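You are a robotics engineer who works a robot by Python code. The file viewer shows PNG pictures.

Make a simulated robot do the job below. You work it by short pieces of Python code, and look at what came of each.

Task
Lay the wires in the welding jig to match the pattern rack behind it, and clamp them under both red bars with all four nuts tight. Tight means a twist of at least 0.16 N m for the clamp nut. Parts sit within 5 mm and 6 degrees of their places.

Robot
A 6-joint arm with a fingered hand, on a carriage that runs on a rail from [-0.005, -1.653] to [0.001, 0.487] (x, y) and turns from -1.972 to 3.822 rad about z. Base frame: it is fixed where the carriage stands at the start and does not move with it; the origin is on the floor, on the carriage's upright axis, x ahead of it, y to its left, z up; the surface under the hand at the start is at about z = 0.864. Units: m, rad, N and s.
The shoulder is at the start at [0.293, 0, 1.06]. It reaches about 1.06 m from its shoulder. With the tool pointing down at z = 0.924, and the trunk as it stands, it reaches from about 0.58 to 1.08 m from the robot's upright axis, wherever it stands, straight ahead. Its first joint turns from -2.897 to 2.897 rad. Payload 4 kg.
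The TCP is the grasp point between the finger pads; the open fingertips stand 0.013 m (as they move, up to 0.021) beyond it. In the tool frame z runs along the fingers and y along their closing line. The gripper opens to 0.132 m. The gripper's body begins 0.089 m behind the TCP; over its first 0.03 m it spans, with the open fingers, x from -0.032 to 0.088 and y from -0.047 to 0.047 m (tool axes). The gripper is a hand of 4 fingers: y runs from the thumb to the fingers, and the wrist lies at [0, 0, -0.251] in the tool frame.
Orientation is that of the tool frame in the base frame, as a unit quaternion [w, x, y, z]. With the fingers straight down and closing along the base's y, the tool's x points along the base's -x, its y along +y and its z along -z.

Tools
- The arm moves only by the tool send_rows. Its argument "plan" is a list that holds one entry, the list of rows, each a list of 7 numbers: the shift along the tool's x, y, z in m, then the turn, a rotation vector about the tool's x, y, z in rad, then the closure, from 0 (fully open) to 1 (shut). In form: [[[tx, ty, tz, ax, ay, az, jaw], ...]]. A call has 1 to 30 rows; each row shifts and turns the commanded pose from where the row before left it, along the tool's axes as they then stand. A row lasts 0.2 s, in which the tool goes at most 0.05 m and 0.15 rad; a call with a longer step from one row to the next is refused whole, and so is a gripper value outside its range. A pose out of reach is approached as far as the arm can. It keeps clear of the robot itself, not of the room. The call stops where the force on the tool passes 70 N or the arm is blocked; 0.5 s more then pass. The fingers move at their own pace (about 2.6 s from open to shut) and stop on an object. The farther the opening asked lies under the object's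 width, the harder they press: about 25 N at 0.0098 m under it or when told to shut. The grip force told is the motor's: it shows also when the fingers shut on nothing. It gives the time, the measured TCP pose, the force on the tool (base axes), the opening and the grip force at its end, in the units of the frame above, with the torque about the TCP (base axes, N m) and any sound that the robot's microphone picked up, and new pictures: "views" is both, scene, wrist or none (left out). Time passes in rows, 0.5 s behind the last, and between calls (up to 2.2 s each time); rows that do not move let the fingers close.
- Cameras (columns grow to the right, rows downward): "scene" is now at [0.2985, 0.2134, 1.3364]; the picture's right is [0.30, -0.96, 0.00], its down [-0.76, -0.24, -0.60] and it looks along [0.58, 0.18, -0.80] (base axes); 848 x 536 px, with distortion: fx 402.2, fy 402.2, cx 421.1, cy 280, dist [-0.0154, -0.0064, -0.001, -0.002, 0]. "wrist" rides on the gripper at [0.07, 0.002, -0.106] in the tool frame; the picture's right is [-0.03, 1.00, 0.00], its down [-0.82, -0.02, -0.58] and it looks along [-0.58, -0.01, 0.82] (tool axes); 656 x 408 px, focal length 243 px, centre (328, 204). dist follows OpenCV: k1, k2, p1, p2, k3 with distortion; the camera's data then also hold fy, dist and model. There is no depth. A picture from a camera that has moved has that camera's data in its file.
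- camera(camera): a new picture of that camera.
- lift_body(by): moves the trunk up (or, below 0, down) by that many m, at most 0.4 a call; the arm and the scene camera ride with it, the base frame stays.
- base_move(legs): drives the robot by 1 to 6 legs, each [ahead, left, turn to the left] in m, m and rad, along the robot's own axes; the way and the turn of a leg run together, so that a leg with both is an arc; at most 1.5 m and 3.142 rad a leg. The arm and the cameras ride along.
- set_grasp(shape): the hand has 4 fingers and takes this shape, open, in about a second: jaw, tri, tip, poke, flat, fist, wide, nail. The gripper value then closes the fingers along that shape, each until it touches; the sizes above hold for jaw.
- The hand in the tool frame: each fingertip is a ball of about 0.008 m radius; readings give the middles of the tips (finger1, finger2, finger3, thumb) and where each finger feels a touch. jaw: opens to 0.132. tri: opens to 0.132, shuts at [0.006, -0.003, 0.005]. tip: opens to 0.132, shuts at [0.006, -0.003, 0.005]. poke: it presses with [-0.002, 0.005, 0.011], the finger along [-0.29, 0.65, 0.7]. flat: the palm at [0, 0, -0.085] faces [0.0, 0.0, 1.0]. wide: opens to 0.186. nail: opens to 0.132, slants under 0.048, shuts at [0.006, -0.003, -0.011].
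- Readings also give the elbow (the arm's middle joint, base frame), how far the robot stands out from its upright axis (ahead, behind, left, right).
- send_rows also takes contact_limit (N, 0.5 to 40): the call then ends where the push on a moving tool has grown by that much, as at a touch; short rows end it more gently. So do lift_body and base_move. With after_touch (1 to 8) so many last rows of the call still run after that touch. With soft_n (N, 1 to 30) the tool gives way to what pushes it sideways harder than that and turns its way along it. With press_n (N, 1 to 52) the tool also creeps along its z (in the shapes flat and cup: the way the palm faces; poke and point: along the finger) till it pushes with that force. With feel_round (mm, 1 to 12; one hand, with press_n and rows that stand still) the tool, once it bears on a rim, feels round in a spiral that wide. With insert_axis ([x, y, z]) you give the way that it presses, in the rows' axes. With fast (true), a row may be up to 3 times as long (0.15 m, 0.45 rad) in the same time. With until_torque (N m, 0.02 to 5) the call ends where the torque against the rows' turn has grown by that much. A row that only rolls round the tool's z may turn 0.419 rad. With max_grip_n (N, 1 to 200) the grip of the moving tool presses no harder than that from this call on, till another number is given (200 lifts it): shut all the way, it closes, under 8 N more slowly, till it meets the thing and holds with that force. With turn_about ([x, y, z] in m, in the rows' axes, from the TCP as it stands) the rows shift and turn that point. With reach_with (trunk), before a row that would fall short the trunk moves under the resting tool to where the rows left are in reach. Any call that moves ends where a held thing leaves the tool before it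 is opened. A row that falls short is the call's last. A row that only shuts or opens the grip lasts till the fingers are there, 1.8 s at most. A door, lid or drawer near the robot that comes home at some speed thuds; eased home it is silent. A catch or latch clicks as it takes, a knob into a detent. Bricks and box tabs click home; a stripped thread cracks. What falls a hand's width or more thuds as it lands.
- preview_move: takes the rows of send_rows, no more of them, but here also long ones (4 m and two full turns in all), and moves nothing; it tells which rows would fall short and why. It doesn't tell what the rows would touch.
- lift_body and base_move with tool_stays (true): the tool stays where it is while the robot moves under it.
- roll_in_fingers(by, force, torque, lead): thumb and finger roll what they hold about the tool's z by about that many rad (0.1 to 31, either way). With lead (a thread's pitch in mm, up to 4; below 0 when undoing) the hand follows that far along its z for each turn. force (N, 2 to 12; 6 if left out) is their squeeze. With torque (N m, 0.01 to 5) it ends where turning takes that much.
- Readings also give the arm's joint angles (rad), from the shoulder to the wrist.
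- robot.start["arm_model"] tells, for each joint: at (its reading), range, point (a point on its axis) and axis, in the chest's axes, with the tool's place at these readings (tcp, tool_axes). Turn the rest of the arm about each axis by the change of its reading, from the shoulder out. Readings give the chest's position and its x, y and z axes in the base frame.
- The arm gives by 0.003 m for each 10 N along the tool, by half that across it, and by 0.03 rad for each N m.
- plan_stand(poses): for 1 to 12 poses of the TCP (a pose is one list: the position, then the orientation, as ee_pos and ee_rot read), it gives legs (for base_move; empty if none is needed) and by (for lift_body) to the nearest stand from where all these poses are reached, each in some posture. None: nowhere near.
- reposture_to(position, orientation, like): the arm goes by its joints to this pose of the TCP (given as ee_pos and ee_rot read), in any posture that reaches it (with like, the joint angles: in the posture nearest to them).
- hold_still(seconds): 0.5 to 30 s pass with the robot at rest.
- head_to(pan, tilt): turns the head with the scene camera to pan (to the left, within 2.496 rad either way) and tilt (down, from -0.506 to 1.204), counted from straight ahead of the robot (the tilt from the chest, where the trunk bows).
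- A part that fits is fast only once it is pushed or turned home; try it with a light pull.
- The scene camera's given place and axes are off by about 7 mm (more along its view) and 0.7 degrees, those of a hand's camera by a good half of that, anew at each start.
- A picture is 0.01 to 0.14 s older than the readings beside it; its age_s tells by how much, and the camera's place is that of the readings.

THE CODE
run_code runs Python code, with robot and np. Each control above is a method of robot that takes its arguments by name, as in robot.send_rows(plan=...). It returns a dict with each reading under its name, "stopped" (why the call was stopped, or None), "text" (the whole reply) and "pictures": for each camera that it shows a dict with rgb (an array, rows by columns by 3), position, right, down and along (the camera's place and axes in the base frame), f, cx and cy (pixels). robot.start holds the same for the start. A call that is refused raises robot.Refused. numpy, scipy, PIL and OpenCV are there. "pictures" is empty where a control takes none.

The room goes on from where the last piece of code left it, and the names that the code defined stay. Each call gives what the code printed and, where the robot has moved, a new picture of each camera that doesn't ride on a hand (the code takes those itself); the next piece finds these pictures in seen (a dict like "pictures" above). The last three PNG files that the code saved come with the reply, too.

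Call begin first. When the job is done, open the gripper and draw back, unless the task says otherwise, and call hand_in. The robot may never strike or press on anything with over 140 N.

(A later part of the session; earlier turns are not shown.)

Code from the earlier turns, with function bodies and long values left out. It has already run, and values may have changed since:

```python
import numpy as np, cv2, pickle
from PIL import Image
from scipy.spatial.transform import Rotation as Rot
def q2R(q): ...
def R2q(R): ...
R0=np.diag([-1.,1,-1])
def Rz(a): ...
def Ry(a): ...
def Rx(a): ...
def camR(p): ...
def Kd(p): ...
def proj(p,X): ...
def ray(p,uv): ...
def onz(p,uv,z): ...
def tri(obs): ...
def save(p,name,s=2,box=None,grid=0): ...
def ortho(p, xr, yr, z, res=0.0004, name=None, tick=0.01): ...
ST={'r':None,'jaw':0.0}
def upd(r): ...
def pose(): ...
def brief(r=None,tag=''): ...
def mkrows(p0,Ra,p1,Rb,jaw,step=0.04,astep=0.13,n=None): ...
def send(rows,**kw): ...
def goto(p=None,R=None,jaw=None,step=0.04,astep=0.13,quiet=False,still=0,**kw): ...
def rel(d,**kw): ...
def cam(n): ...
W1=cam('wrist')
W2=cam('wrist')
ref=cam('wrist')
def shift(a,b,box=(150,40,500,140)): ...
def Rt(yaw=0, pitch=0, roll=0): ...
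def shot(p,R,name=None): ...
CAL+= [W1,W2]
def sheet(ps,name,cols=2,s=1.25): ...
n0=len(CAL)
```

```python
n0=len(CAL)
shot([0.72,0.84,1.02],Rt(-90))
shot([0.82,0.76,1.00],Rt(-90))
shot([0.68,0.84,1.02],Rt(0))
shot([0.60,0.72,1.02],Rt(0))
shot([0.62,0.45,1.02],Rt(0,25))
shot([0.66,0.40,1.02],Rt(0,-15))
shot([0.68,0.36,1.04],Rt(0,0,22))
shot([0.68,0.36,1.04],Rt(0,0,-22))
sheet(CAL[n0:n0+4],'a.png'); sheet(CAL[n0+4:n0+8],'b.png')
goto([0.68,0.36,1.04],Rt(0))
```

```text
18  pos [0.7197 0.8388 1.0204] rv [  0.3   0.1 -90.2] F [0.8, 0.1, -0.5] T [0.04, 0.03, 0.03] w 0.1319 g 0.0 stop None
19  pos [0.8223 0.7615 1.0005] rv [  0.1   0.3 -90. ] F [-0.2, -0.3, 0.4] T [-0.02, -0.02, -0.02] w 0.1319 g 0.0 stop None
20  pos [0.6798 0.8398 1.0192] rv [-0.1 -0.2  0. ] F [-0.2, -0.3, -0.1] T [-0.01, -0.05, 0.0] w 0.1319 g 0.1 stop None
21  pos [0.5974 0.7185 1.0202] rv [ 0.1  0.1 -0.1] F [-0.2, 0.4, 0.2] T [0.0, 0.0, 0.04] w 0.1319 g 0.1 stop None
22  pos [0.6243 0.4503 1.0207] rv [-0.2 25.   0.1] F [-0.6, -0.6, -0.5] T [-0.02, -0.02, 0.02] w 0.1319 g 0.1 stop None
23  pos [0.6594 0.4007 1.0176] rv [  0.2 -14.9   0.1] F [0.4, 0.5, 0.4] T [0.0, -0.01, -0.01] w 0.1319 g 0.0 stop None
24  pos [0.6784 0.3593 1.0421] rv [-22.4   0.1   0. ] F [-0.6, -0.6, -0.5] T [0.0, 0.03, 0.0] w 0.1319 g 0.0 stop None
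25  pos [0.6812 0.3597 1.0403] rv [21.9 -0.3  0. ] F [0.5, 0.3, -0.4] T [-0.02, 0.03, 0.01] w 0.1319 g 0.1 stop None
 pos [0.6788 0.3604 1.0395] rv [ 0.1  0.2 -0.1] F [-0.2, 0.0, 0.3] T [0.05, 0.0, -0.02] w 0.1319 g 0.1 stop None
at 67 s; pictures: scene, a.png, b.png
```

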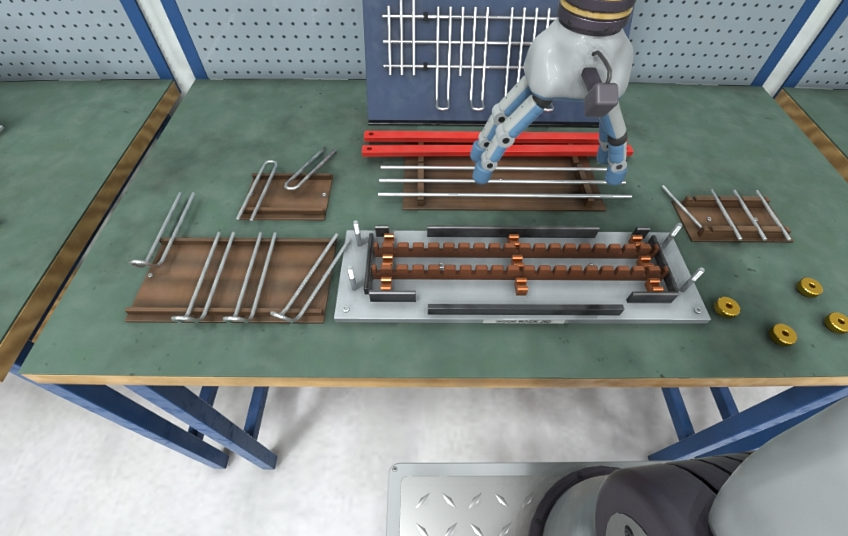

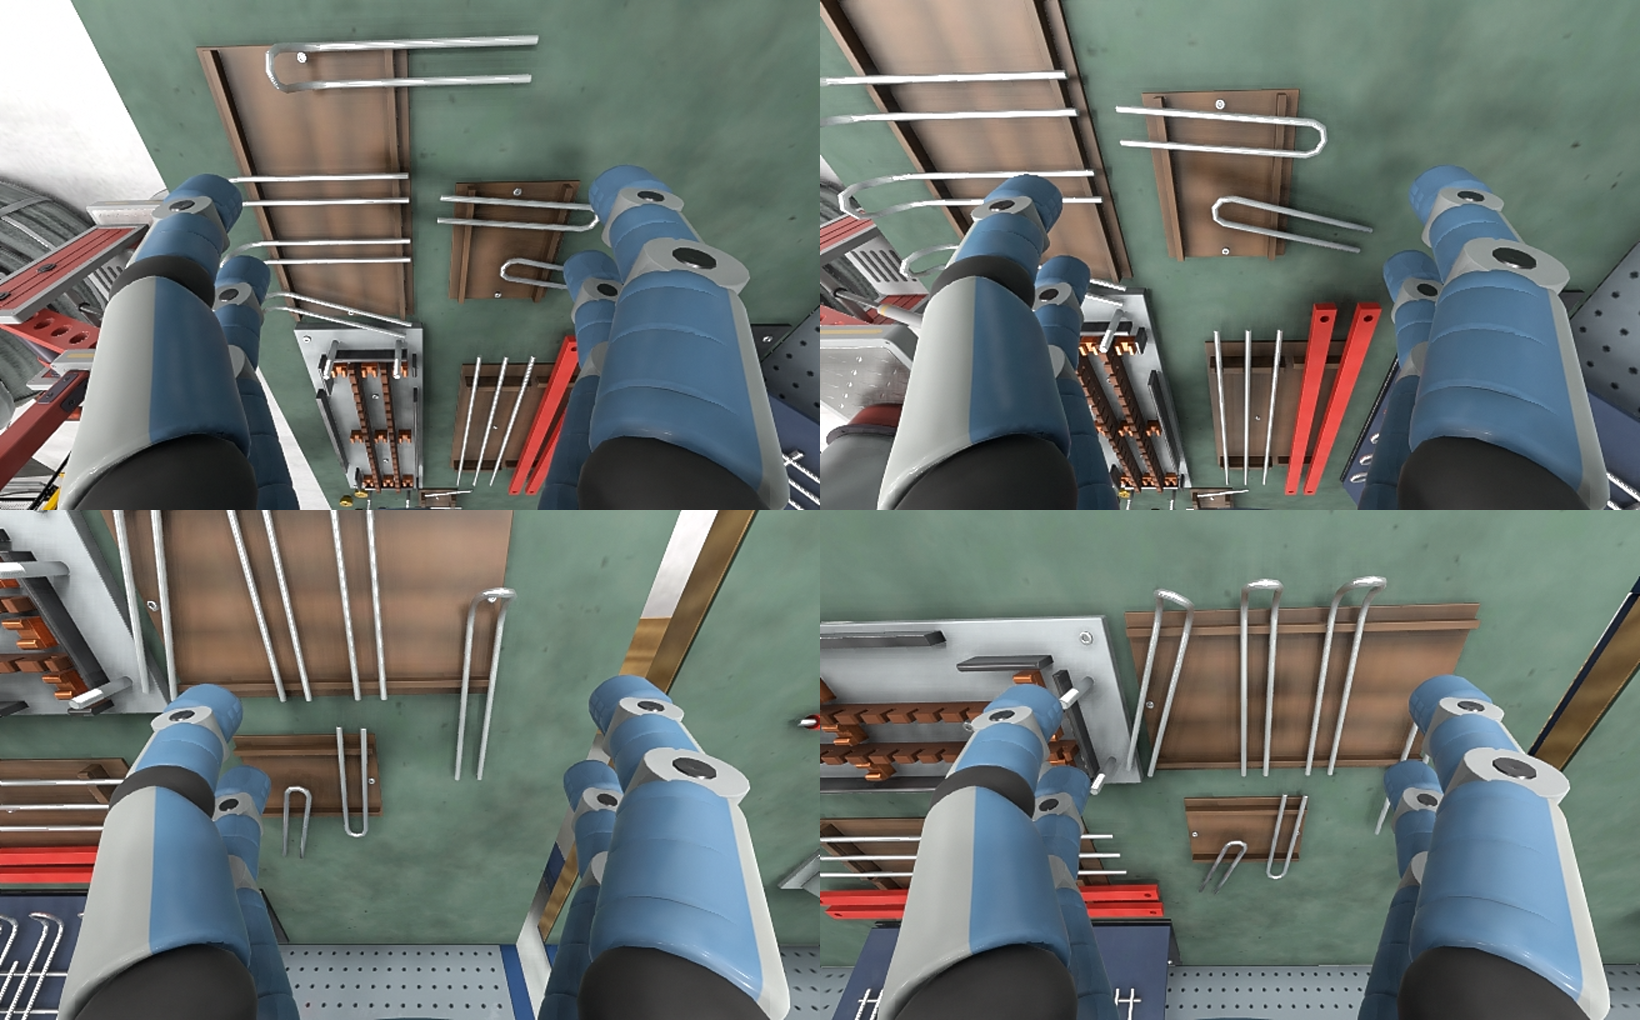

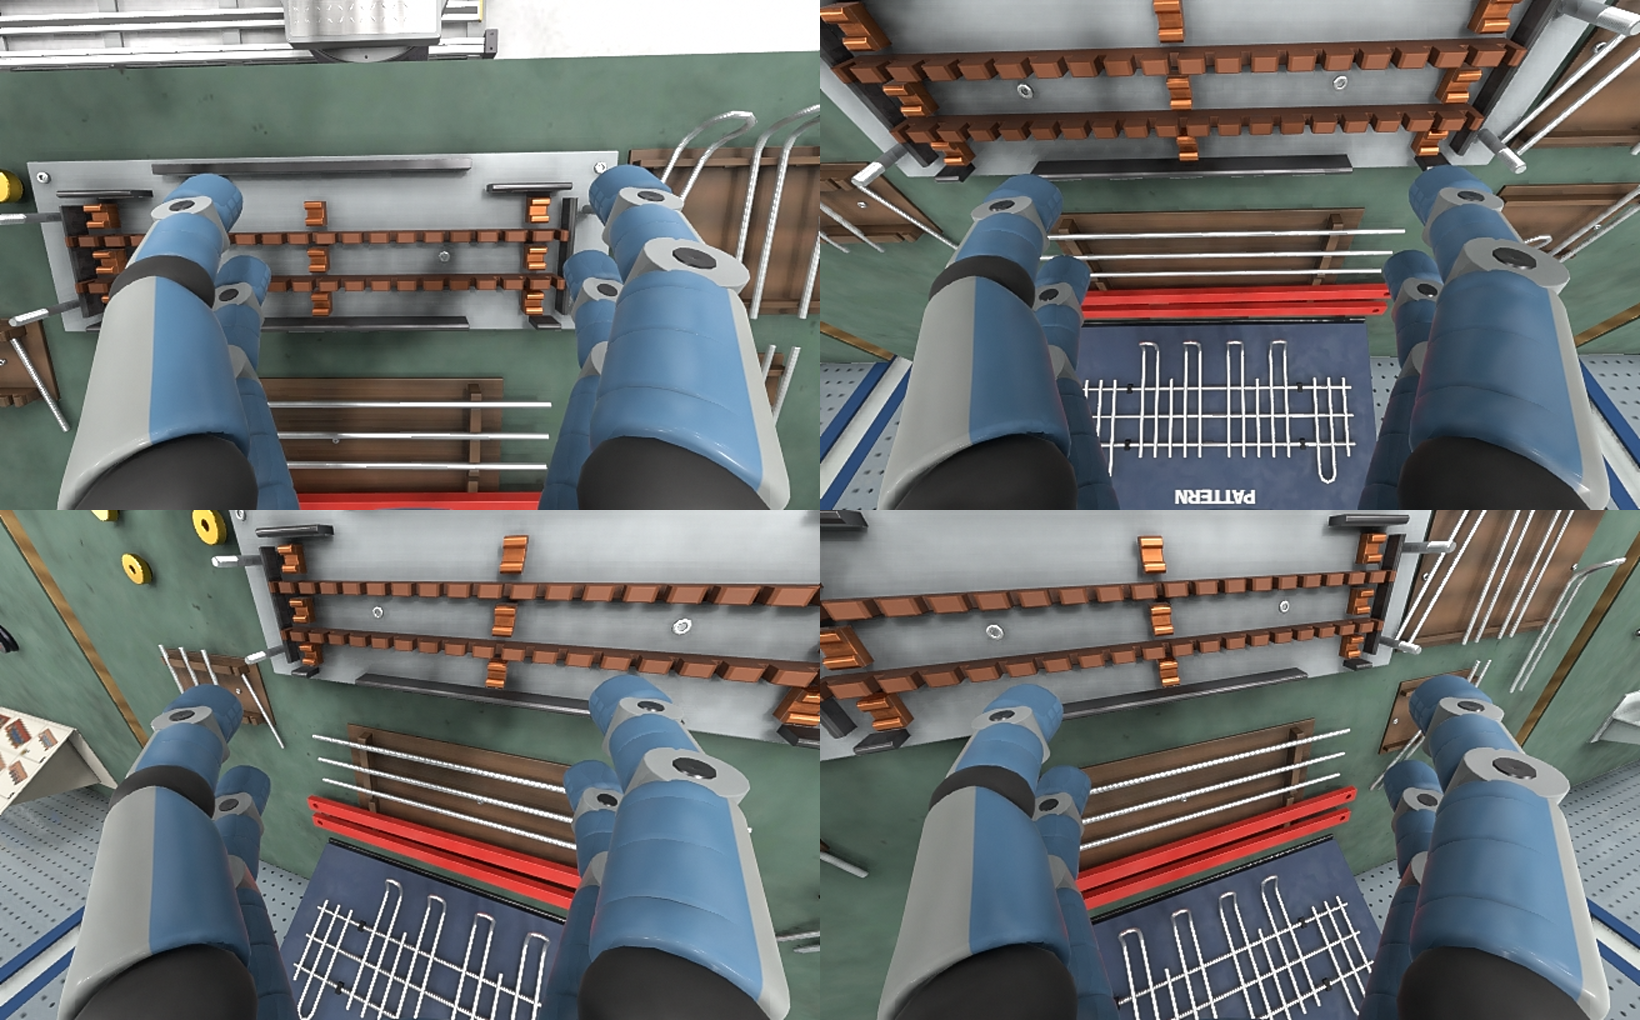

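```python
from scipy.optimize import least_squares
raw={0:dict(JA=(480,190),JB=(832,183),JC=(215,50),JD=(1105,27),LA=(659,425),N1=(138,67),SA=(227,340)),
1:dict(JA=(408,237),JB=(889,228),LA=(656,516),SA=(100,418)),
2:dict(JA=(19,155),JB=(312,146),JD=(507,9),HA=(533,293)),
3:dict(JB=(899,117),KA=(1107,90),HA=(1170,265)),
4:dict(HA=(347,638),LA=(13,691),R1L=(283,756),R2L=(293,790)),
5:dict(LA=(1085,685),HA=(1441,633),R1R=(866,762),R2R=(889,787),R1L=(1338,748),R2L=(1330,784)),
6:dict(SA=(124,60),LA=(553,169),R1R=(303,249),R2R=(310,277),R1L=(797,234),R2L=(766,271)),
7:dict(SB=(1142,148),SA=(1247,146),LA=(1617,238),R1R=(1351,310),R2R=(1342,333)),
8:dict(JC=(518,591),N1=(452,603),N2=(273,656),N3=(364,531),N4=(234,568),SB=(323,784),SA=(397,783),R1R=(481,884),R2R=(478,900)),
9:dict(JA=(1323,652),JC=(1122,528),N1=(1048,543),N2=(862,611),R1R=(1190,885),R2R=(1192,901)),
10:dict(JA=(446,201),SA=(141,98)),
11:dict(JA=(1253,153),JC=(1090,201),N1=(1072,238),SA=(1182,338)),
12:dict(JA=(432,533),JC=(347,718),N1=(360,761),N3=(327,806),N4=(354,859),N2=(401,854),SA=(525,791),SB=(513,841),R1R=(747,709),R2R=(790,708)),
13:dict(JB=(1228,569),JA=(1233,805),JC=(1181,876)),
14:dict(JA=(472,210),JC=(495,324),N3=(521,376)),
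15:dict(JB=(1097,94),JA=(1378,88),JD=(980,186),JC=(1502,177),N3=(1594,211)),
16:dict(JB=(566,622),JD=(407,709),KA=(362,643)),
17:dict(JD=(1149,718),JB=(1234,821),JA=(1236,921),KA=(1213,672),HA=(1430,636)),
18:dict(KB=(301,57),HB=(517,191),HA=(497,295),JD=(307,339),JB=(375,396)),
19:dict(HB=(1220,104),HA=(1225,251),R1L=(1324,318),R2L=(1366,318)),
20:dict(KA=(152,605),HB=(371,781),KB=(492,598)),
21:dict(JD=(1085,637),KA=(1150,705),HA=(1195,834)),
22:dict(JC=(43,177),JD=(600,167),JB=(444,256)),
23:dict(JA=(1024,90),JB=(1340,82)),
24:dict(JA=(377,612),JB=(682,626),N2=(133,569),N1=(206,526)),
25:dict(JA=(994,632),JB=(1284,606))}
OBS=[]
for i,d in raw.items():
    for k,(u,v) in d.items():
        if i<2: uv=((u+.5)/2-.5,(v+.5)/2-.5)
        else: uv=((u%820+.5)/1.25-.5,(v%510+.5)/1.25-.5)
        OBS.append((i,k,np.array(uv)))
# nominal mount
Ts=[];Rs=[]
for w in CAL:
    p,R=w['ee']; Ts.append(R.T@(w['position']-p)); Rs.append(R.T@camR(w).T)
Tn=np.mean(Ts,0); Rn=Rot.from_matrix(np.array(Rs)).mean().as_matrix()
print(Tn,np.std(Ts,0)); print(Rn, np.degrees(np.std([Rot.from_matrix(Rn.T@r).as_rotvec() for r in Rs],0)))
names=sorted({k for _,k,_ in OBS})
P0={k:tri([(CAL[i],uv) for i,kk,uv in OBS if kk==k])[0] for k in names}
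def toolpose(w):
    # mean of the reading and the pose implied by the picture's data
    p,R=w['ee']; R2=camR(w).T@Rn.T; p2=w['position']-R2@Tn
    Rm=Rot.from_matrix([R,R2]).mean().as_matrix()
    return (p+p2)/2,Rm
TP=[toolpose(w) for w in CAL]
def mk(tp,c,d=np.zeros(6),rgb=None):
    p,R=tp; R=Rot.from_rotvec(d[3:]).as_matrix()@R; p=p+d[:3]
    Rc=R@Rn@Rot.from_rotvec(c[3:6]).as_matrix()
    return dict(position=p+R@(Tn+c[:3]),right=Rc[:,0],down=Rc[:,1],along=Rc[:,2],f=242.6+c[6],cx=328+c[7],cy=204+c[8],dist=[c[9],0,0,0,0],rgb=rgb)
def res(x,OBS,sig=0.4):
    c=x[:10]; D=x[10:10+6*len(CAL)].reshape(-1,6); X=x[10+6*len(CAL):].reshape(-1,3)
    cs=[mk(TP[i],c,D[i]) for i in range(len(CAL))]
    r=[(proj(cs[i],X[names.index(k)])[0]-uv)/sig for i,k,uv in OBS]
    return np.r_[np.ravel(r),(D/np.array([.0004]*3+[.0012]*3)).ravel(),c/np.array([.005]*3+[.01]*3+[1,1,1,.003])]
x0=np.r_[np.zeros(10+6*len(CAL)),np.ravel([P0[k] for k in names])]
s=least_squares(res,x0,args=(OBS,),x_scale='jac',loss='soft_l1')
C=s.x[:10]; print('C',C); r=res(s.x,OBS)[:2*len(OBS)]*.4; print('rms px',r.std(),np.abs(r).max())
cov=np.linalg.inv(s.jac.T@s.jac); print('sd',np.sqrt(np.diag(cov))[:10])
D=s.x[10:10+6*len(CAL)].reshape(-1,6); print(D.std(0))
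PX=dict(zip(names,s.x[10+6*len(CAL):].reshape(-1,3)))
for k in names: print(k,PX[k],P0[k])
```

```text
[ 0.0693  0.0013 -0.1063] [0.0008 0.001  0.0009]
[[-0.0257 -0.8163 -0.5771]
 [ 0.9997 -0.0209 -0.015 ]
 [ 0.0002 -0.5773  0.8165]] [0.0801 0.0744 0.0886]
C [-0.004  -0.0002  0.007   0.0032 -0.007  -0.0056 -0.0705 -0.0171 -0.406   0.    ]
rms px 0.2698005852467743 1.726988183794873
sd [0.0006 0.0004 0.001  0.0021 0.0009 0.0007 0.6599 0.353  0.629  0.0008]
[0.0003 0.0002 0.0003 0.0006 0.0005 0.0005]
HA [0.8115 0.6676 0.8652] [0.8109 0.6702 0.8715]
HB [0.8125 0.7915 0.8647] [0.815  0.7928 0.8668]
JA [0.6554 0.2549 0.8727] [0.6547 0.2556 0.8764]
JB [0.6559 0.475  0.8726] [0.6552 0.4767 0.8775]
JC [0.5811 0.1248 0.8723] [0.5806 0.1259 0.8779]
JD [0.5824 0.605  0.8726] [0.5819 0.6063 0.8765]
KA [0.6416 0.6431 0.8661] [0.6417 0.6414 0.8629]
KB [0.6428 0.8969 0.8671] [0.6416 0.9003 0.8629]
LA [0.8489 0.3641 0.8653] [0.8452 0.3667 0.8728]
N1 [0.5873 0.0783 0.8727] [0.5851 0.0794 0.874 ]
N2 [ 0.621  -0.062   0.8733] [ 0.6195 -0.0652  0.8716]
N3 [0.5444 0.0195 0.8731] [0.546  0.0206 0.8829]
N4 [ 0.562  -0.0721  0.8727] [ 0.5605 -0.0724  0.8759]
R1L [0.9092 0.5965 0.8837] [0.9072 0.5994 0.891 ]
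R1R [0.9158 0.1327 0.8852] [0.9131 0.1354 0.8927]
R2L [0.9519 0.5956 0.8837] [0.9499 0.5985 0.8914]
R2R [0.9508 0.1319 0.8848] [0.9477 0.1345 0.8925]
SA [0.7599 0.0294 0.8652] [0.758  0.0309 0.8704]
SB [ 0.7601 -0.0509  0.864 ] [ 0.7593 -0.0492  0.8701]
at 67 s; pictures: none, as the robot has not moved
```

```python
CW=[mk(TP[i],C,D[i],CAL[i]['rgb']) for i in range(len(CAL))]
def wcam():
    w=cam('wrist'); c=mk(toolpose(w),C,rgb=w['rgb']); c['tp']=toolpose(w); c['raw']=w; return c
goto([0.70,0.365,0.96],Rt(0),still=1)
A1=wcam(); save(A1,'a.png',4,box=(160,0,500,200),grid=20)
goto([0.62,0.365,0.96],Rt(0,-15),still=1)
A2=wcam(); save(A2,'b.png',4,box=(160,0,500,230),grid=20)
goto([0.64,0.30,0.97],Rt(-90),still=1)
A3=wcam(); save(A3,'c.png',4,box=(160,0,500,260),grid=20)
```

```text
pos [0.7001 0.3655 0.962 ] rv [ 0.2  0.2 -0.1] F [0.5, 0.4, 0.5] T [0.01, -0.03, -0.03] w 0.1319 g 0.0 stop None
 pos [0.626  0.3644 0.9593] rv [ -0.2 -14.5   0.1] F [-0.8, -0.6, -0.5] T [-0.02, 0.02, -0.01] w 0.1319 g 0.1 stop None
 pos [0.6388 0.3011 0.9702] rv [ -0.    0.1 -90. ] F [-0.5, -0.1, -0.3] T [-0.04, -0.02, -0.02] w 0.1319 g 0.0 stop None
at 72 s; pictures: scene, a.png, b.png, c.png
```

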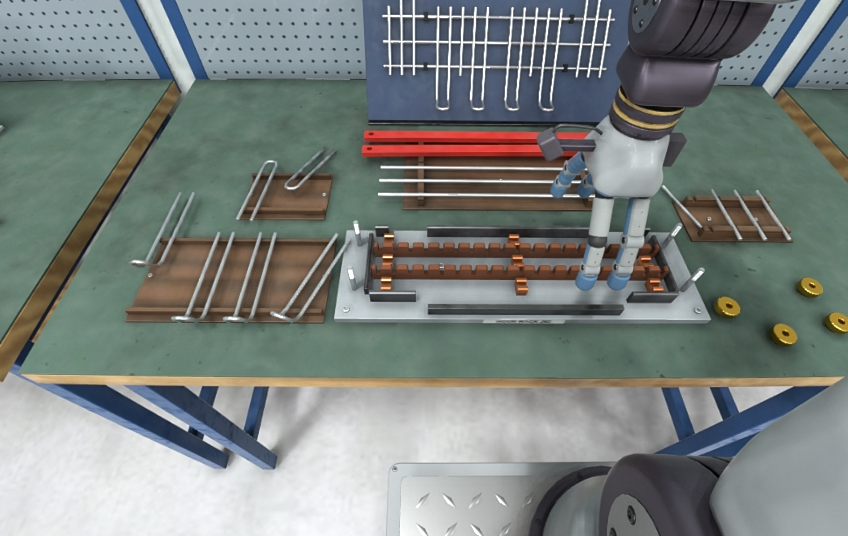

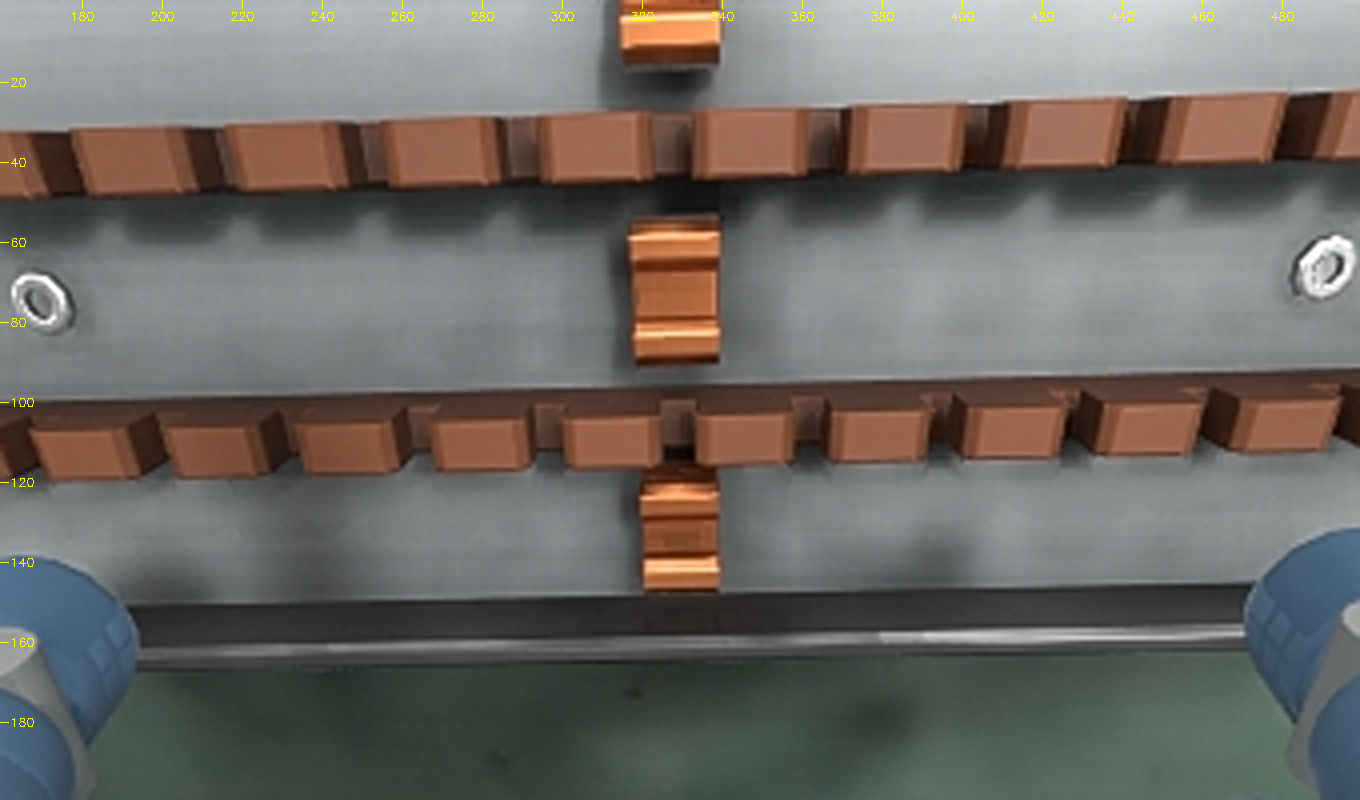

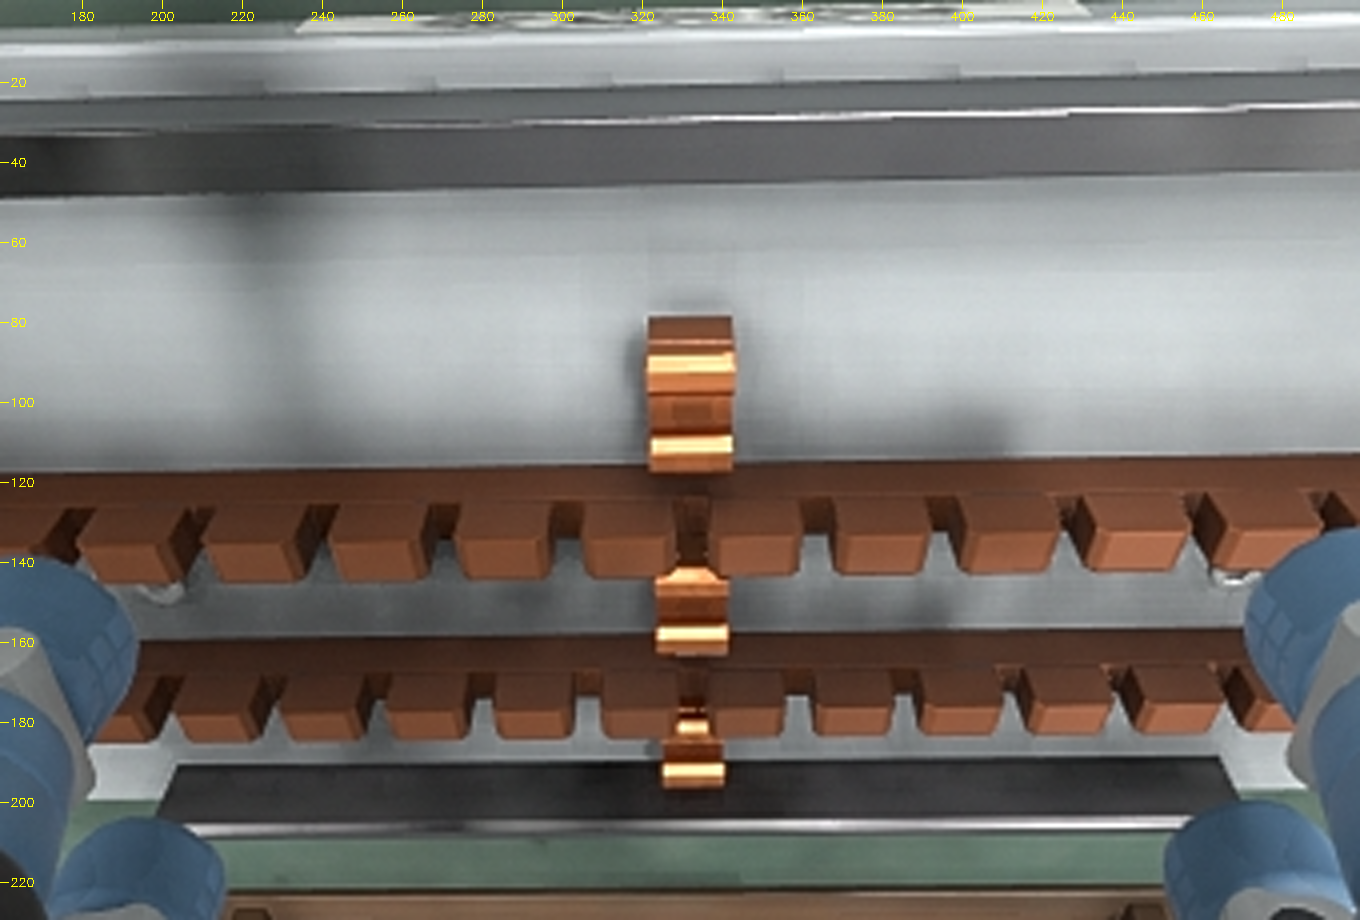

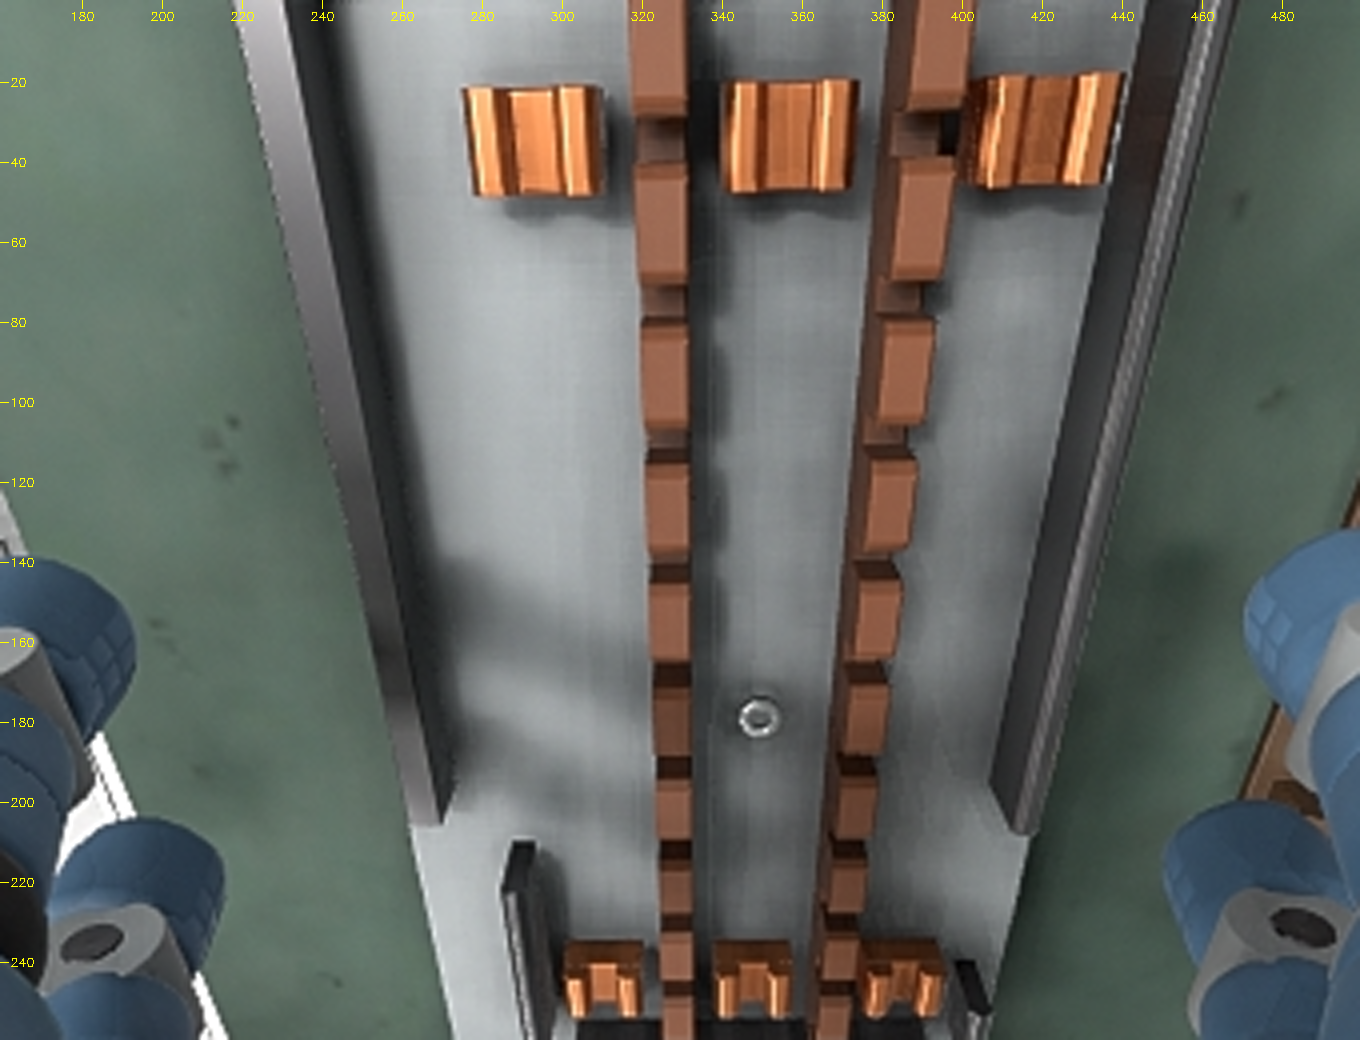

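```python
def px(X,Y,box0=(160,0),s=4): return (box0[0]+(X+.5)/s-.5, box0[1]+(Y+.5)/s-.5)
print('tooth c1',tri([(A1,px(596,147)),(A2,px(630,558)),(A3,px(662,225))]))
print('tooth c1 far corner',tri([(A1,px(638,180)),(A2,px(668,577)),(A3,px(686,175))]))
print('tooth c2',tri([(A1,px(612,445)),(A2,px(641,723)),(A3,px(924,220))]))
print('slot bottom c1 front edge',tri([(A2,px(692,497)),(A3,px(638,139))]))
print('slot bottom c2 front edge',tri([(A1,px(678,402)),(A2,px(692,667)),(A3,px(892,135))]))
print('saddle mid far horn top',tri([(A1,px(677,338)),(A2,px(692,635)),(A3,px(838,135))]))
print('saddle mid floor',tri([(A1,px(675,293)),(A3,px(790,135))]))
print('back wall end top',tri([(A2,px(162,830)),(A3,px(1028,828))]))
print('back wall end bot',tri([(A2,px(177,765)),(A3,px(992,782))]))
o=[ortho(c,(0.56,0.74),(0.11,0.62),z,res=0.0003) for c,z in [(CW[1],0.895),(CW[15],0.895),(CW[22],0.895)]]
Image.fromarray(np.vstack(o)).save('a.png')
```

```text
tooth c1 (array([0.6359, 0.3546, 0.8959]), [[0.3, 0.3], [-0.1, 0.0], [-0.2, 0.2]])
tooth c1 far corner (array([0.6398, 0.3607, 0.8962]), [[1.1, -0.0], [-0.6, 0.0], [-0.0, 0.4]])
tooth c2 (array([0.676 , 0.3543, 0.8953]), [[0.4, -0.1], [-0.3, 0.0], [0.1, 0.0]])
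slot bottom c1 front edge (array([0.6323, 0.3655, 0.8829]), [[0.0, -0.0], [0.0, 0.0]])
slot bottom c2 front edge (array([0.6723, 0.365 , 0.8825]), [[0.1, -0.1], [-0.1, 0.0], [0.1, 0.0]])
saddle mid far horn top (array([0.6629, 0.3651, 0.8835]), [[0.2, 1.2], [-0.0, -0.0], [-1.1, 0.2]])
saddle mid floor (array([0.6573, 0.3651, 0.8686]), [[0.5, 0.1], [-0.1, 0.6]])
back wall end top (array([0.7149, 0.2363, 0.8902]), [[-0.4, 0.1], [0.1, -0.4]])
back wall end bot (array([0.7117, 0.2356, 0.8714]), [[0.4, -0.1], [-0.1, 0.4]])
at 72 s; pictures: a.png
```

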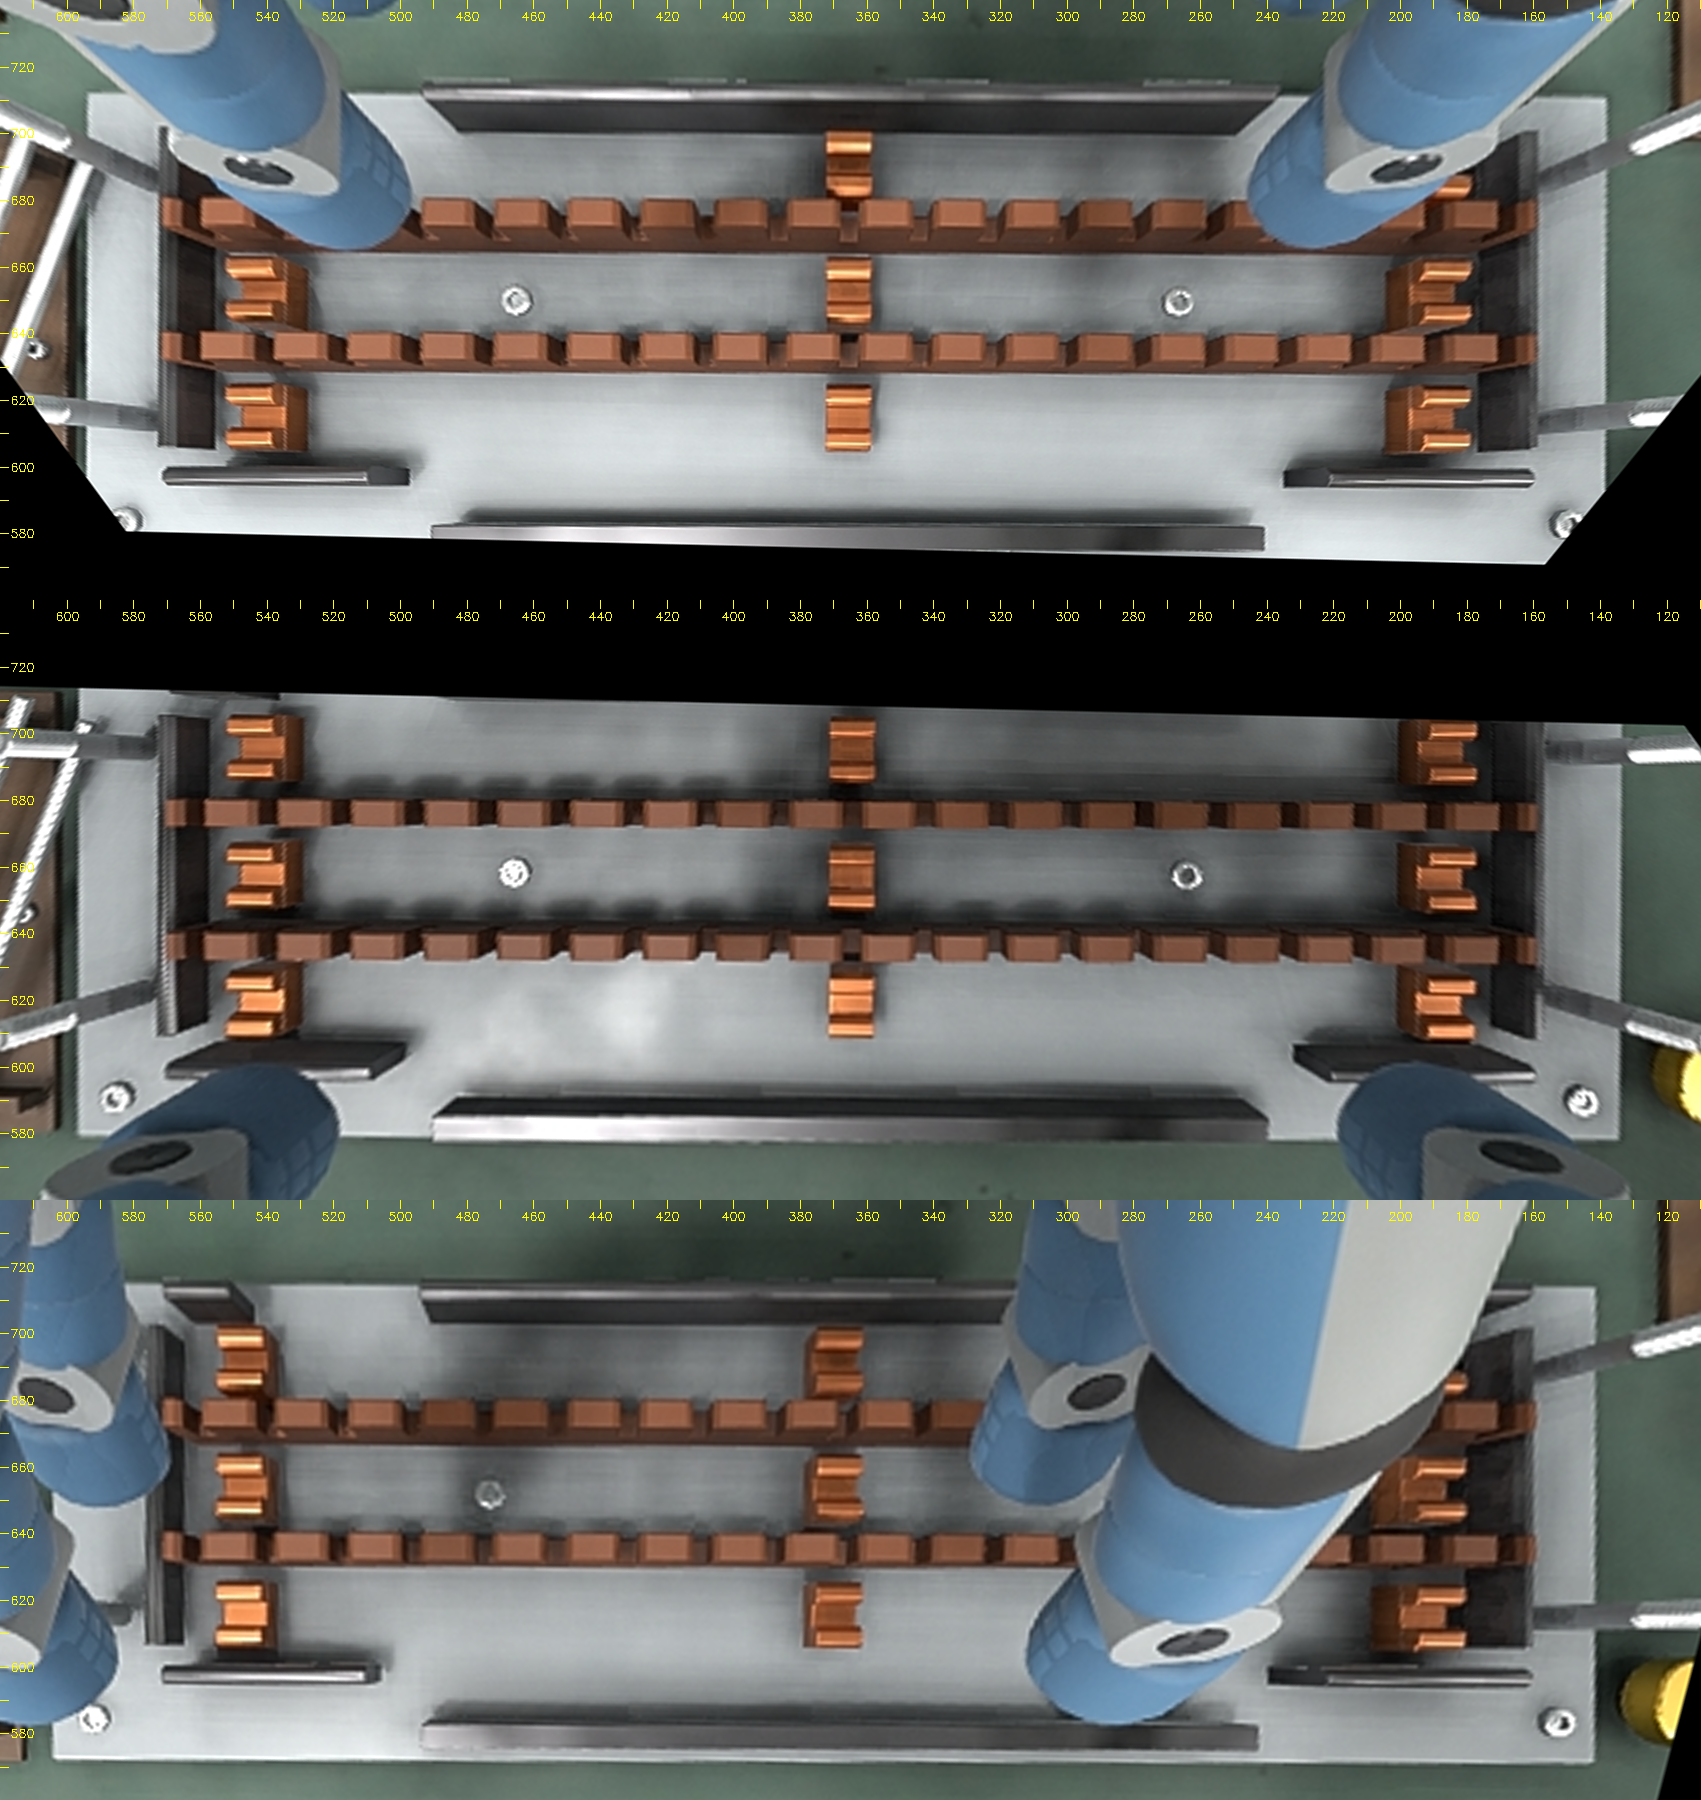

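```python
def sp(u,v): return ((u%820+.5)/1.25-.5,(v%510+.5)/1.25-.5)
def T(name,lst):
    X,e=tri([(CW[i],sp(u,v)) for i,u,v in lst]); print(name,X,e); return X
# long wires
T('L1 R',[(6,299,116),(7,1396,234),(9,1200,806),(14,692,178),(12,608,680)])
T('L1 L',[(4,216,628),(5,1334,622),(2,444,294),(19,1217,332),(17,1387,749)])
T('L2 R',[(6,308,160),(9,1203,830),(14,741,147)])
T('L2 L',[(4,232,673),(5,1327,666),(2,443,318),(19,1248,332)])
T('L3 R',[(6,317,198),(9,1205,853),(14,797,111),(12,692,680)])
T('L3 L',[(5,1321,705),(2,442,340),(19,1278,332),(6,801,189)])
# shorts
T('S1 near',[(7,1090,65),(8,289,748),(12,469,861)])
T('S1 far',[(7,1127,221),(8,311,829),(12,558,860),(6,28,144)])
T('S2 near',[(7,1153,64),(8,331,748),(12,472,840)])
T('S2 far',[(7,1175,220),(8,346,829),(12,567,838),(6,78,144),(10,17,98)])
T('S3 near',[(7,1217,62),(8,373,747),(12,475,814)])
T('S3 far',[(7,1223,219),(8,380,828),(12,572,813),(6,126,143),(10,80,138)])
T('S4 near',[(7,1277,107),(8,416,767),(12,507,777),(6,130,12),(10,180,95)])
T('S4 far',[(7,1304,233),(8,442,832),(6,231,163),(9,1137,827),(11,1254,346),(14,763,198)])
# hairpins
T('P1 endL',[(4,526,522),(19,1117,109),(18,441,198),(20,363,729),(3,1291,212)])
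T('P1 endR',[(4,491,520),(19,1121,143),(18,438,220),(20,338,727),(3,1267,210)])
T('P1 apex',[(4,471,724),(19,1323,137),(20,357,835),(3,1261,318)])
T('P2 apex',[(4,412,634),(19,1215,210),(18,503,270),(17,1461,562),(20,298,789)])
T('P2 endL',[(4,385,766),(19,1372,230),(17,1615,606)])
T('P2 endR',[(4,363,764),(19,1358,249),(17,1590,636)])
# hooks
T('H1 endR',[(3,1088,175),(2,497,206),(16,394,553),(17,1288,711),(20,146,691)])
T('H1 endL',[(3,1114,184),(2,519,212),(16,363,539),(17,1301,687),(21,1151,775)])
T('H2 endR',[(3,1220,183),(16,231,541),(18,410,260),(20,282,700),(21,1244,775),(17,1319,547),(19,1101,200)])
T('H2 endL',[(3,1245,183),(16,201,541),(18,410,241),(20,308,700),(21,1266,775),(19,1092,173)])
T('H3 endR',[(3,1294,182),(16,141,542),(18,409,200),(20,357,699),(21,1309,774),(19,1076,113)])
T('H3 endL',[(3,1319,182),(16,110,542),(18,408,176),(20,383,699),(21,1331,774),(19,1066,75)])
T('H4 endR',[(3,1375,261),(18,531,78),(20,458,779),(4,633,622)])
T('H4 endL',[(18,538,39),(20,479,779),(4,664,622)])
T('H1 apex',[(16,324,756),(17,1072,631),(21,1174,595)])
T('H2 apex',[(16,268,762),(21,1266,583),(19,904,265)])
T('H3 apex',[(21,1370,580),(19,843,200)])
T('H4 apex',[(3,1472,77),(18,270,67),(20,500,593),(16,42,671)])
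# studs tops
T('stud FR',[(7,1468,35),]*2) if 0 else None
T('stud FR',[(8,541,659),(9,1127,603),(12,381,735),(11,1113,246),(15,1560,155)])
T('stud BR',[(8,518,761),(9,1151,737),(12,487,733),(11,1190,298),(7,1468,35),(10,282,152)])
T('stud FL',[(2,505,86),(3,990,55),(16,417,693),(17,1183,753),(21,1066,702)])
T('stud BL',[(2,488,220),(16,415,571),(17,1279,749),(21,1096,790),(20,77,702)])
```

```text
L1 R [0.8045 0.153  0.8787] [[-0.2, 6.9], [5.0, -23.7], [-0.5, 4.4], [9.1, -4.5], [5.2, 3.5]]
L1 L [0.7988 0.5742 0.8798] [[-0.6, -0.2], [-0.4, 0.1], [-0.6, 1.1], [-1.0, -0.8], [0.6, -0.6]]
L2 R [0.8312 0.1542 0.8786] [[-0.1, -0.8], [-0.3, 0.2], [0.6, -0.7]]
L2 L [0.8321 0.5744 0.88  ] [[-0.2, -0.3], [-0.2, 0.4], [-0.3, 1.1], [-0.8, -1.0]]
L3 R [0.865  0.1548 0.8795] [[-0.3, -0.6], [0.4, -0.5], [1.1, -0.7], [0.5, 0.6]]
L3 L [0.8652 0.574  0.8805] [[-0.5, -0.4], [-0.5, 0.5], [0.1, -0.8], [1.2, -0.1]]
S1 near [ 0.7049 -0.0692  0.8787] [[-0.1, 0.2], [-0.1, 0.5], [-0.5, -0.3]]
S1 far [ 0.815  -0.0713  0.8778] [[-0.7, -0.3], [0.7, -0.1], [-0.3, 0.3], [0.6, 0.6]]
S2 near [ 0.7051 -0.0293  0.8799] [[0.1, -0.1], [-0.3, 0.6], [-0.3, -0.4]]
S2 far [ 0.8156 -0.031   0.8775] [[-0.5, 0.1], [0.6, -0.3], [-0.2, -0.1], [0.0, 0.1], [-1.0, -0.1]]
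S3 near [0.7052 0.0101 0.8784] [[0.1, 0.1], [-0.1, 0.3], [-0.2, -0.1]]
S3 far [0.8144 0.0087 0.8775] [[-0.9, -0.8], [0.7, -0.3], [2.8, -0.0], [-0.8, -1.2], [-0.8, -1.5]]
S4 near [0.7346 0.0511 0.8686] [[1.1, 2.0], [0.7, -0.7], [-1.2, 0.8], [0.1, 2.5], [0.3, -1.1]]
S4 far [0.8371 0.0808 0.8657] [[-0.4, -0.3], [0.3, 0.5], [-0.4, -0.2], [0.1, -0.8], [0.1, 0.8], [-0.5, -0.7]]
P1 endL [0.7435 0.792  0.8768] [[0.1, 0.6], [-0.2, 0.0], [0.1, 0.1], [-0.1, -0.2], [0.1, -0.1]]
P1 endR [0.7414 0.7699 0.8764] [[-0.1, -0.3], [0.3, -0.2], [-0.0, 0.4], [0.2, -0.1], [0.1, -0.0]]
P1 apex [0.8842 0.7697 0.8763] [[-0.6, 0.4], [-0.6, 1.0], [0.6, -0.0], [0.4, -0.1]]
P2 apex [0.806  0.7183 0.8835] [[-1.1, 0.4], [-0.0, 0.6], [-0.0, -0.7], [2.7, -3.4], [-1.3, -0.8]]
P2 endL [0.9422 0.6862 0.8613] [[-1.3, 2.1], [-2.0, -0.9], [0.1, -1.6]]
P2 endR [0.9357 0.6652 0.8627] [[-0.3, 0.5], [-0.1, 0.3], [-0.5, -0.9]]
H1 endR [0.7047 0.6131 0.8777] [[-1.0, 0.3], [-1.2, -0.8], [-1.7, -0.1], [-0.2, -0.9], [-0.4, 0.7]]
H1 endL [0.7134 0.6333 0.8756] [[-0.5, -0.3], [-0.4, 0.7], [-0.4, -0.4], [-0.7, -0.9], [-0.1, 0.1]]
H2 endR [0.7146 0.7265 0.8766] [[-0.9, 0.3], [-0.9, -1.0], [-0.1, -0.1], [0.5, -0.0], [-0.5, 0.1], [-0.8, -0.5], [-0.3, -0.2]]
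H2 endL [0.7147 0.7485 0.8766] [[-0.7, -0.0], [-1.8, -0.5], [-0.5, 0.1], [0.2, -0.3], [-0.4, -0.1], [0.8, -0.1]]
H3 endR [0.7149 0.7908 0.8764] [[-1.1, 0.2], [-1.3, -0.4], [-0.6, -0.1], [0.6, -0.1], [-0.8, 0.1], [-0.3, -0.9]]
H3 endL [0.7153 0.8128 0.8764] [[-0.8, 0.1], [-1.1, -0.3], [-0.1, -0.4], [0.4, -0.2], [-0.7, 0.1], [-0.6, -0.5]]
H4 endR [0.8022 0.8815 0.877 ] [[-1.3, 0.6], [-0.7, -1.0], [0.1, 0.0], [1.0, -0.3]]
H4 endL [0.8029 0.9028 0.877 ] [[-0.3, 0.0], [0.2, 0.3], [-0.3, -0.1]]
H1 apex [0.5523 0.6836 0.9053] [[-0.5, -0.9], [-0.7, 1.8], [1.0, -0.4]]
H2 apex [0.5604 0.7198 0.9245] [[5.4, -1.8], [-25.7, 23.4], [-36.6, -18.3]]
H3 apex [0.5568 0.7701 0.9275] [[-37.3, 18.8], [-46.1, -21.5]]
H4 apex [0.635  0.8928 0.9044] [[0.4, -1.0], [1.0, 0.6], [-0.1, -1.3], [-1.7, -0.8]]
stud FR [0.6156 0.1332 0.9183] [[0.3, 0.6], [-0.9, -0.4], [-0.9, -0.9], [-1.1, 0.5], [-0.2, -1.5]]
stud BR [0.6957 0.133  0.9188] [[0.8, 0.4], [0.2, -1.5], [-0.3, -0.4], [-0.4, 0.3], [-1.4, 1.0], [-0.9, 0.7]]
stud FL [0.6167 0.5973 0.9171] [[-1.2, 0.1], [-0.3, 0.7], [-1.0, -1.0], [-1.6, -1.1], [-1.5, 0.6]]
stud BL [0.6952 0.5981 0.9184] [[0.2, -0.4], [-1.4, 0.1], [1.8, 1.1], [-0.5, -1.0], [-0.2, -0.5]]
at 72 s; pictures: none, as the robot has not moved
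```

```python
goto([0.62,0.40,1.10],Rt(-45),quiet=True)
goto([0.56,0.53,1.24],Rt(0))
upd(robot.head_to(pan=0,tilt=0.3))
def grip(j,n=1,**kw):
    r=send([[0,0,0,0,0,0,float(j)]]*n,**kw); return r
ims=[];wims=[]
def handpic():
    s=cam('scene'); uv=proj(s,pose()[0])[0]
    ims.append(save(s,None,2.5,box=(uv[0]-100,uv[1]-150,uv[0]+100,uv[1]+50))[:500,:500]); wims.append(cam('wrist'))
    print(ST['r']['shape'],ST['jaw'],ST['r']['gripper_width'],ST['r']['grasp_force'],ST['r']['fingertips'])
for sh in ['jaw','tip','nail']:
    upd(robot.set_grasp(shape=sh))
    for j in [0.75,0.9,1.0]:
        grip(j,2); handpic()
    grip(0,2)
Image.fromarray(np.vstack([np.hstack(ims[i:i+3]) for i in (0,3,6)])).save('a.png')
sheet(wims,'b.png',3,0.85)
```

```text
pos [0.5598 0.5291 1.2429] rv [-0.3 -0.2  0. ] F [0.2, -0.1, 0.3] T [-0.05, 0.01, 0.0] w 0.1319 g 0.0 stop None
jaw 0.75 0.0325 0.0 [[0.0178, 0.023, 0.0049], [-0.0182, 0.0241, 0.0053], [-0.018, -0.0237, 0.0046], [0.0181, -0.0251, 0.0043]]
jaw 0.9 0.0124 0.1 [[0.0173, 0.0086, 0.0025], [-0.0175, 0.0087, 0.0028], [-0.0175, -0.0074, 0.0035], [0.0182, -0.0107, 0.0031]]
jaw 1.0 0.0001 25.2 [[0.0188, 0.0053, 0.0047], [-0.0181, 0.0053, 0.0037], [-0.0179, -0.0054, 0.0033], [0.018, -0.0039, 0.0041]]
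tip 0.75 0.0343 0.1 [[0.0179, 0.0246, 0.0054], [-0.0181, 0.0234, 0.0048], [-0.0175, -0.0238, 0.0052], [0.018, -0.0253, 0.0059]]
tip 0.9 0.0126 0.1 [[0.0181, 0.0139, 0.0054], [-0.0169, 0.0146, 0.0049], [-0.0181, -0.0137, 0.004], [0.0184, -0.0146, 0.0051]]
tip 1.0 0.0002 24.8 [[0.0179, 0.0063, 0.0047], [-0.0183, 0.0037, 0.0043], [-0.0182, -0.0052, 0.0046], [0.0176, -0.0038, 0.0047]]
nail 0.75 0.0322 0.1 [[0.0185, 0.0231, -0.0113], [-0.018, 0.0236, -0.0105], [-0.0179, -0.0224, -0.0108], [0.0183, -0.0249, -0.0115]]
nail 0.9 0.0133 0.1 [[0.0175, 0.0127, -0.0113], [-0.0178, 0.0133, -0.0102], [-0.0177, -0.013, -0.0107], [0.0181, -0.0152, -0.0105]]
nail 1.0 0.0 24.8 [[0.0182, 0.0052, -0.0109], [-0.0182, 0.0048, -0.0109], [-0.0181, -0.0053, -0.011], [0.0184, -0.0057, -0.0109]]
at 101 s; pictures: scene, a.png, b.png
```

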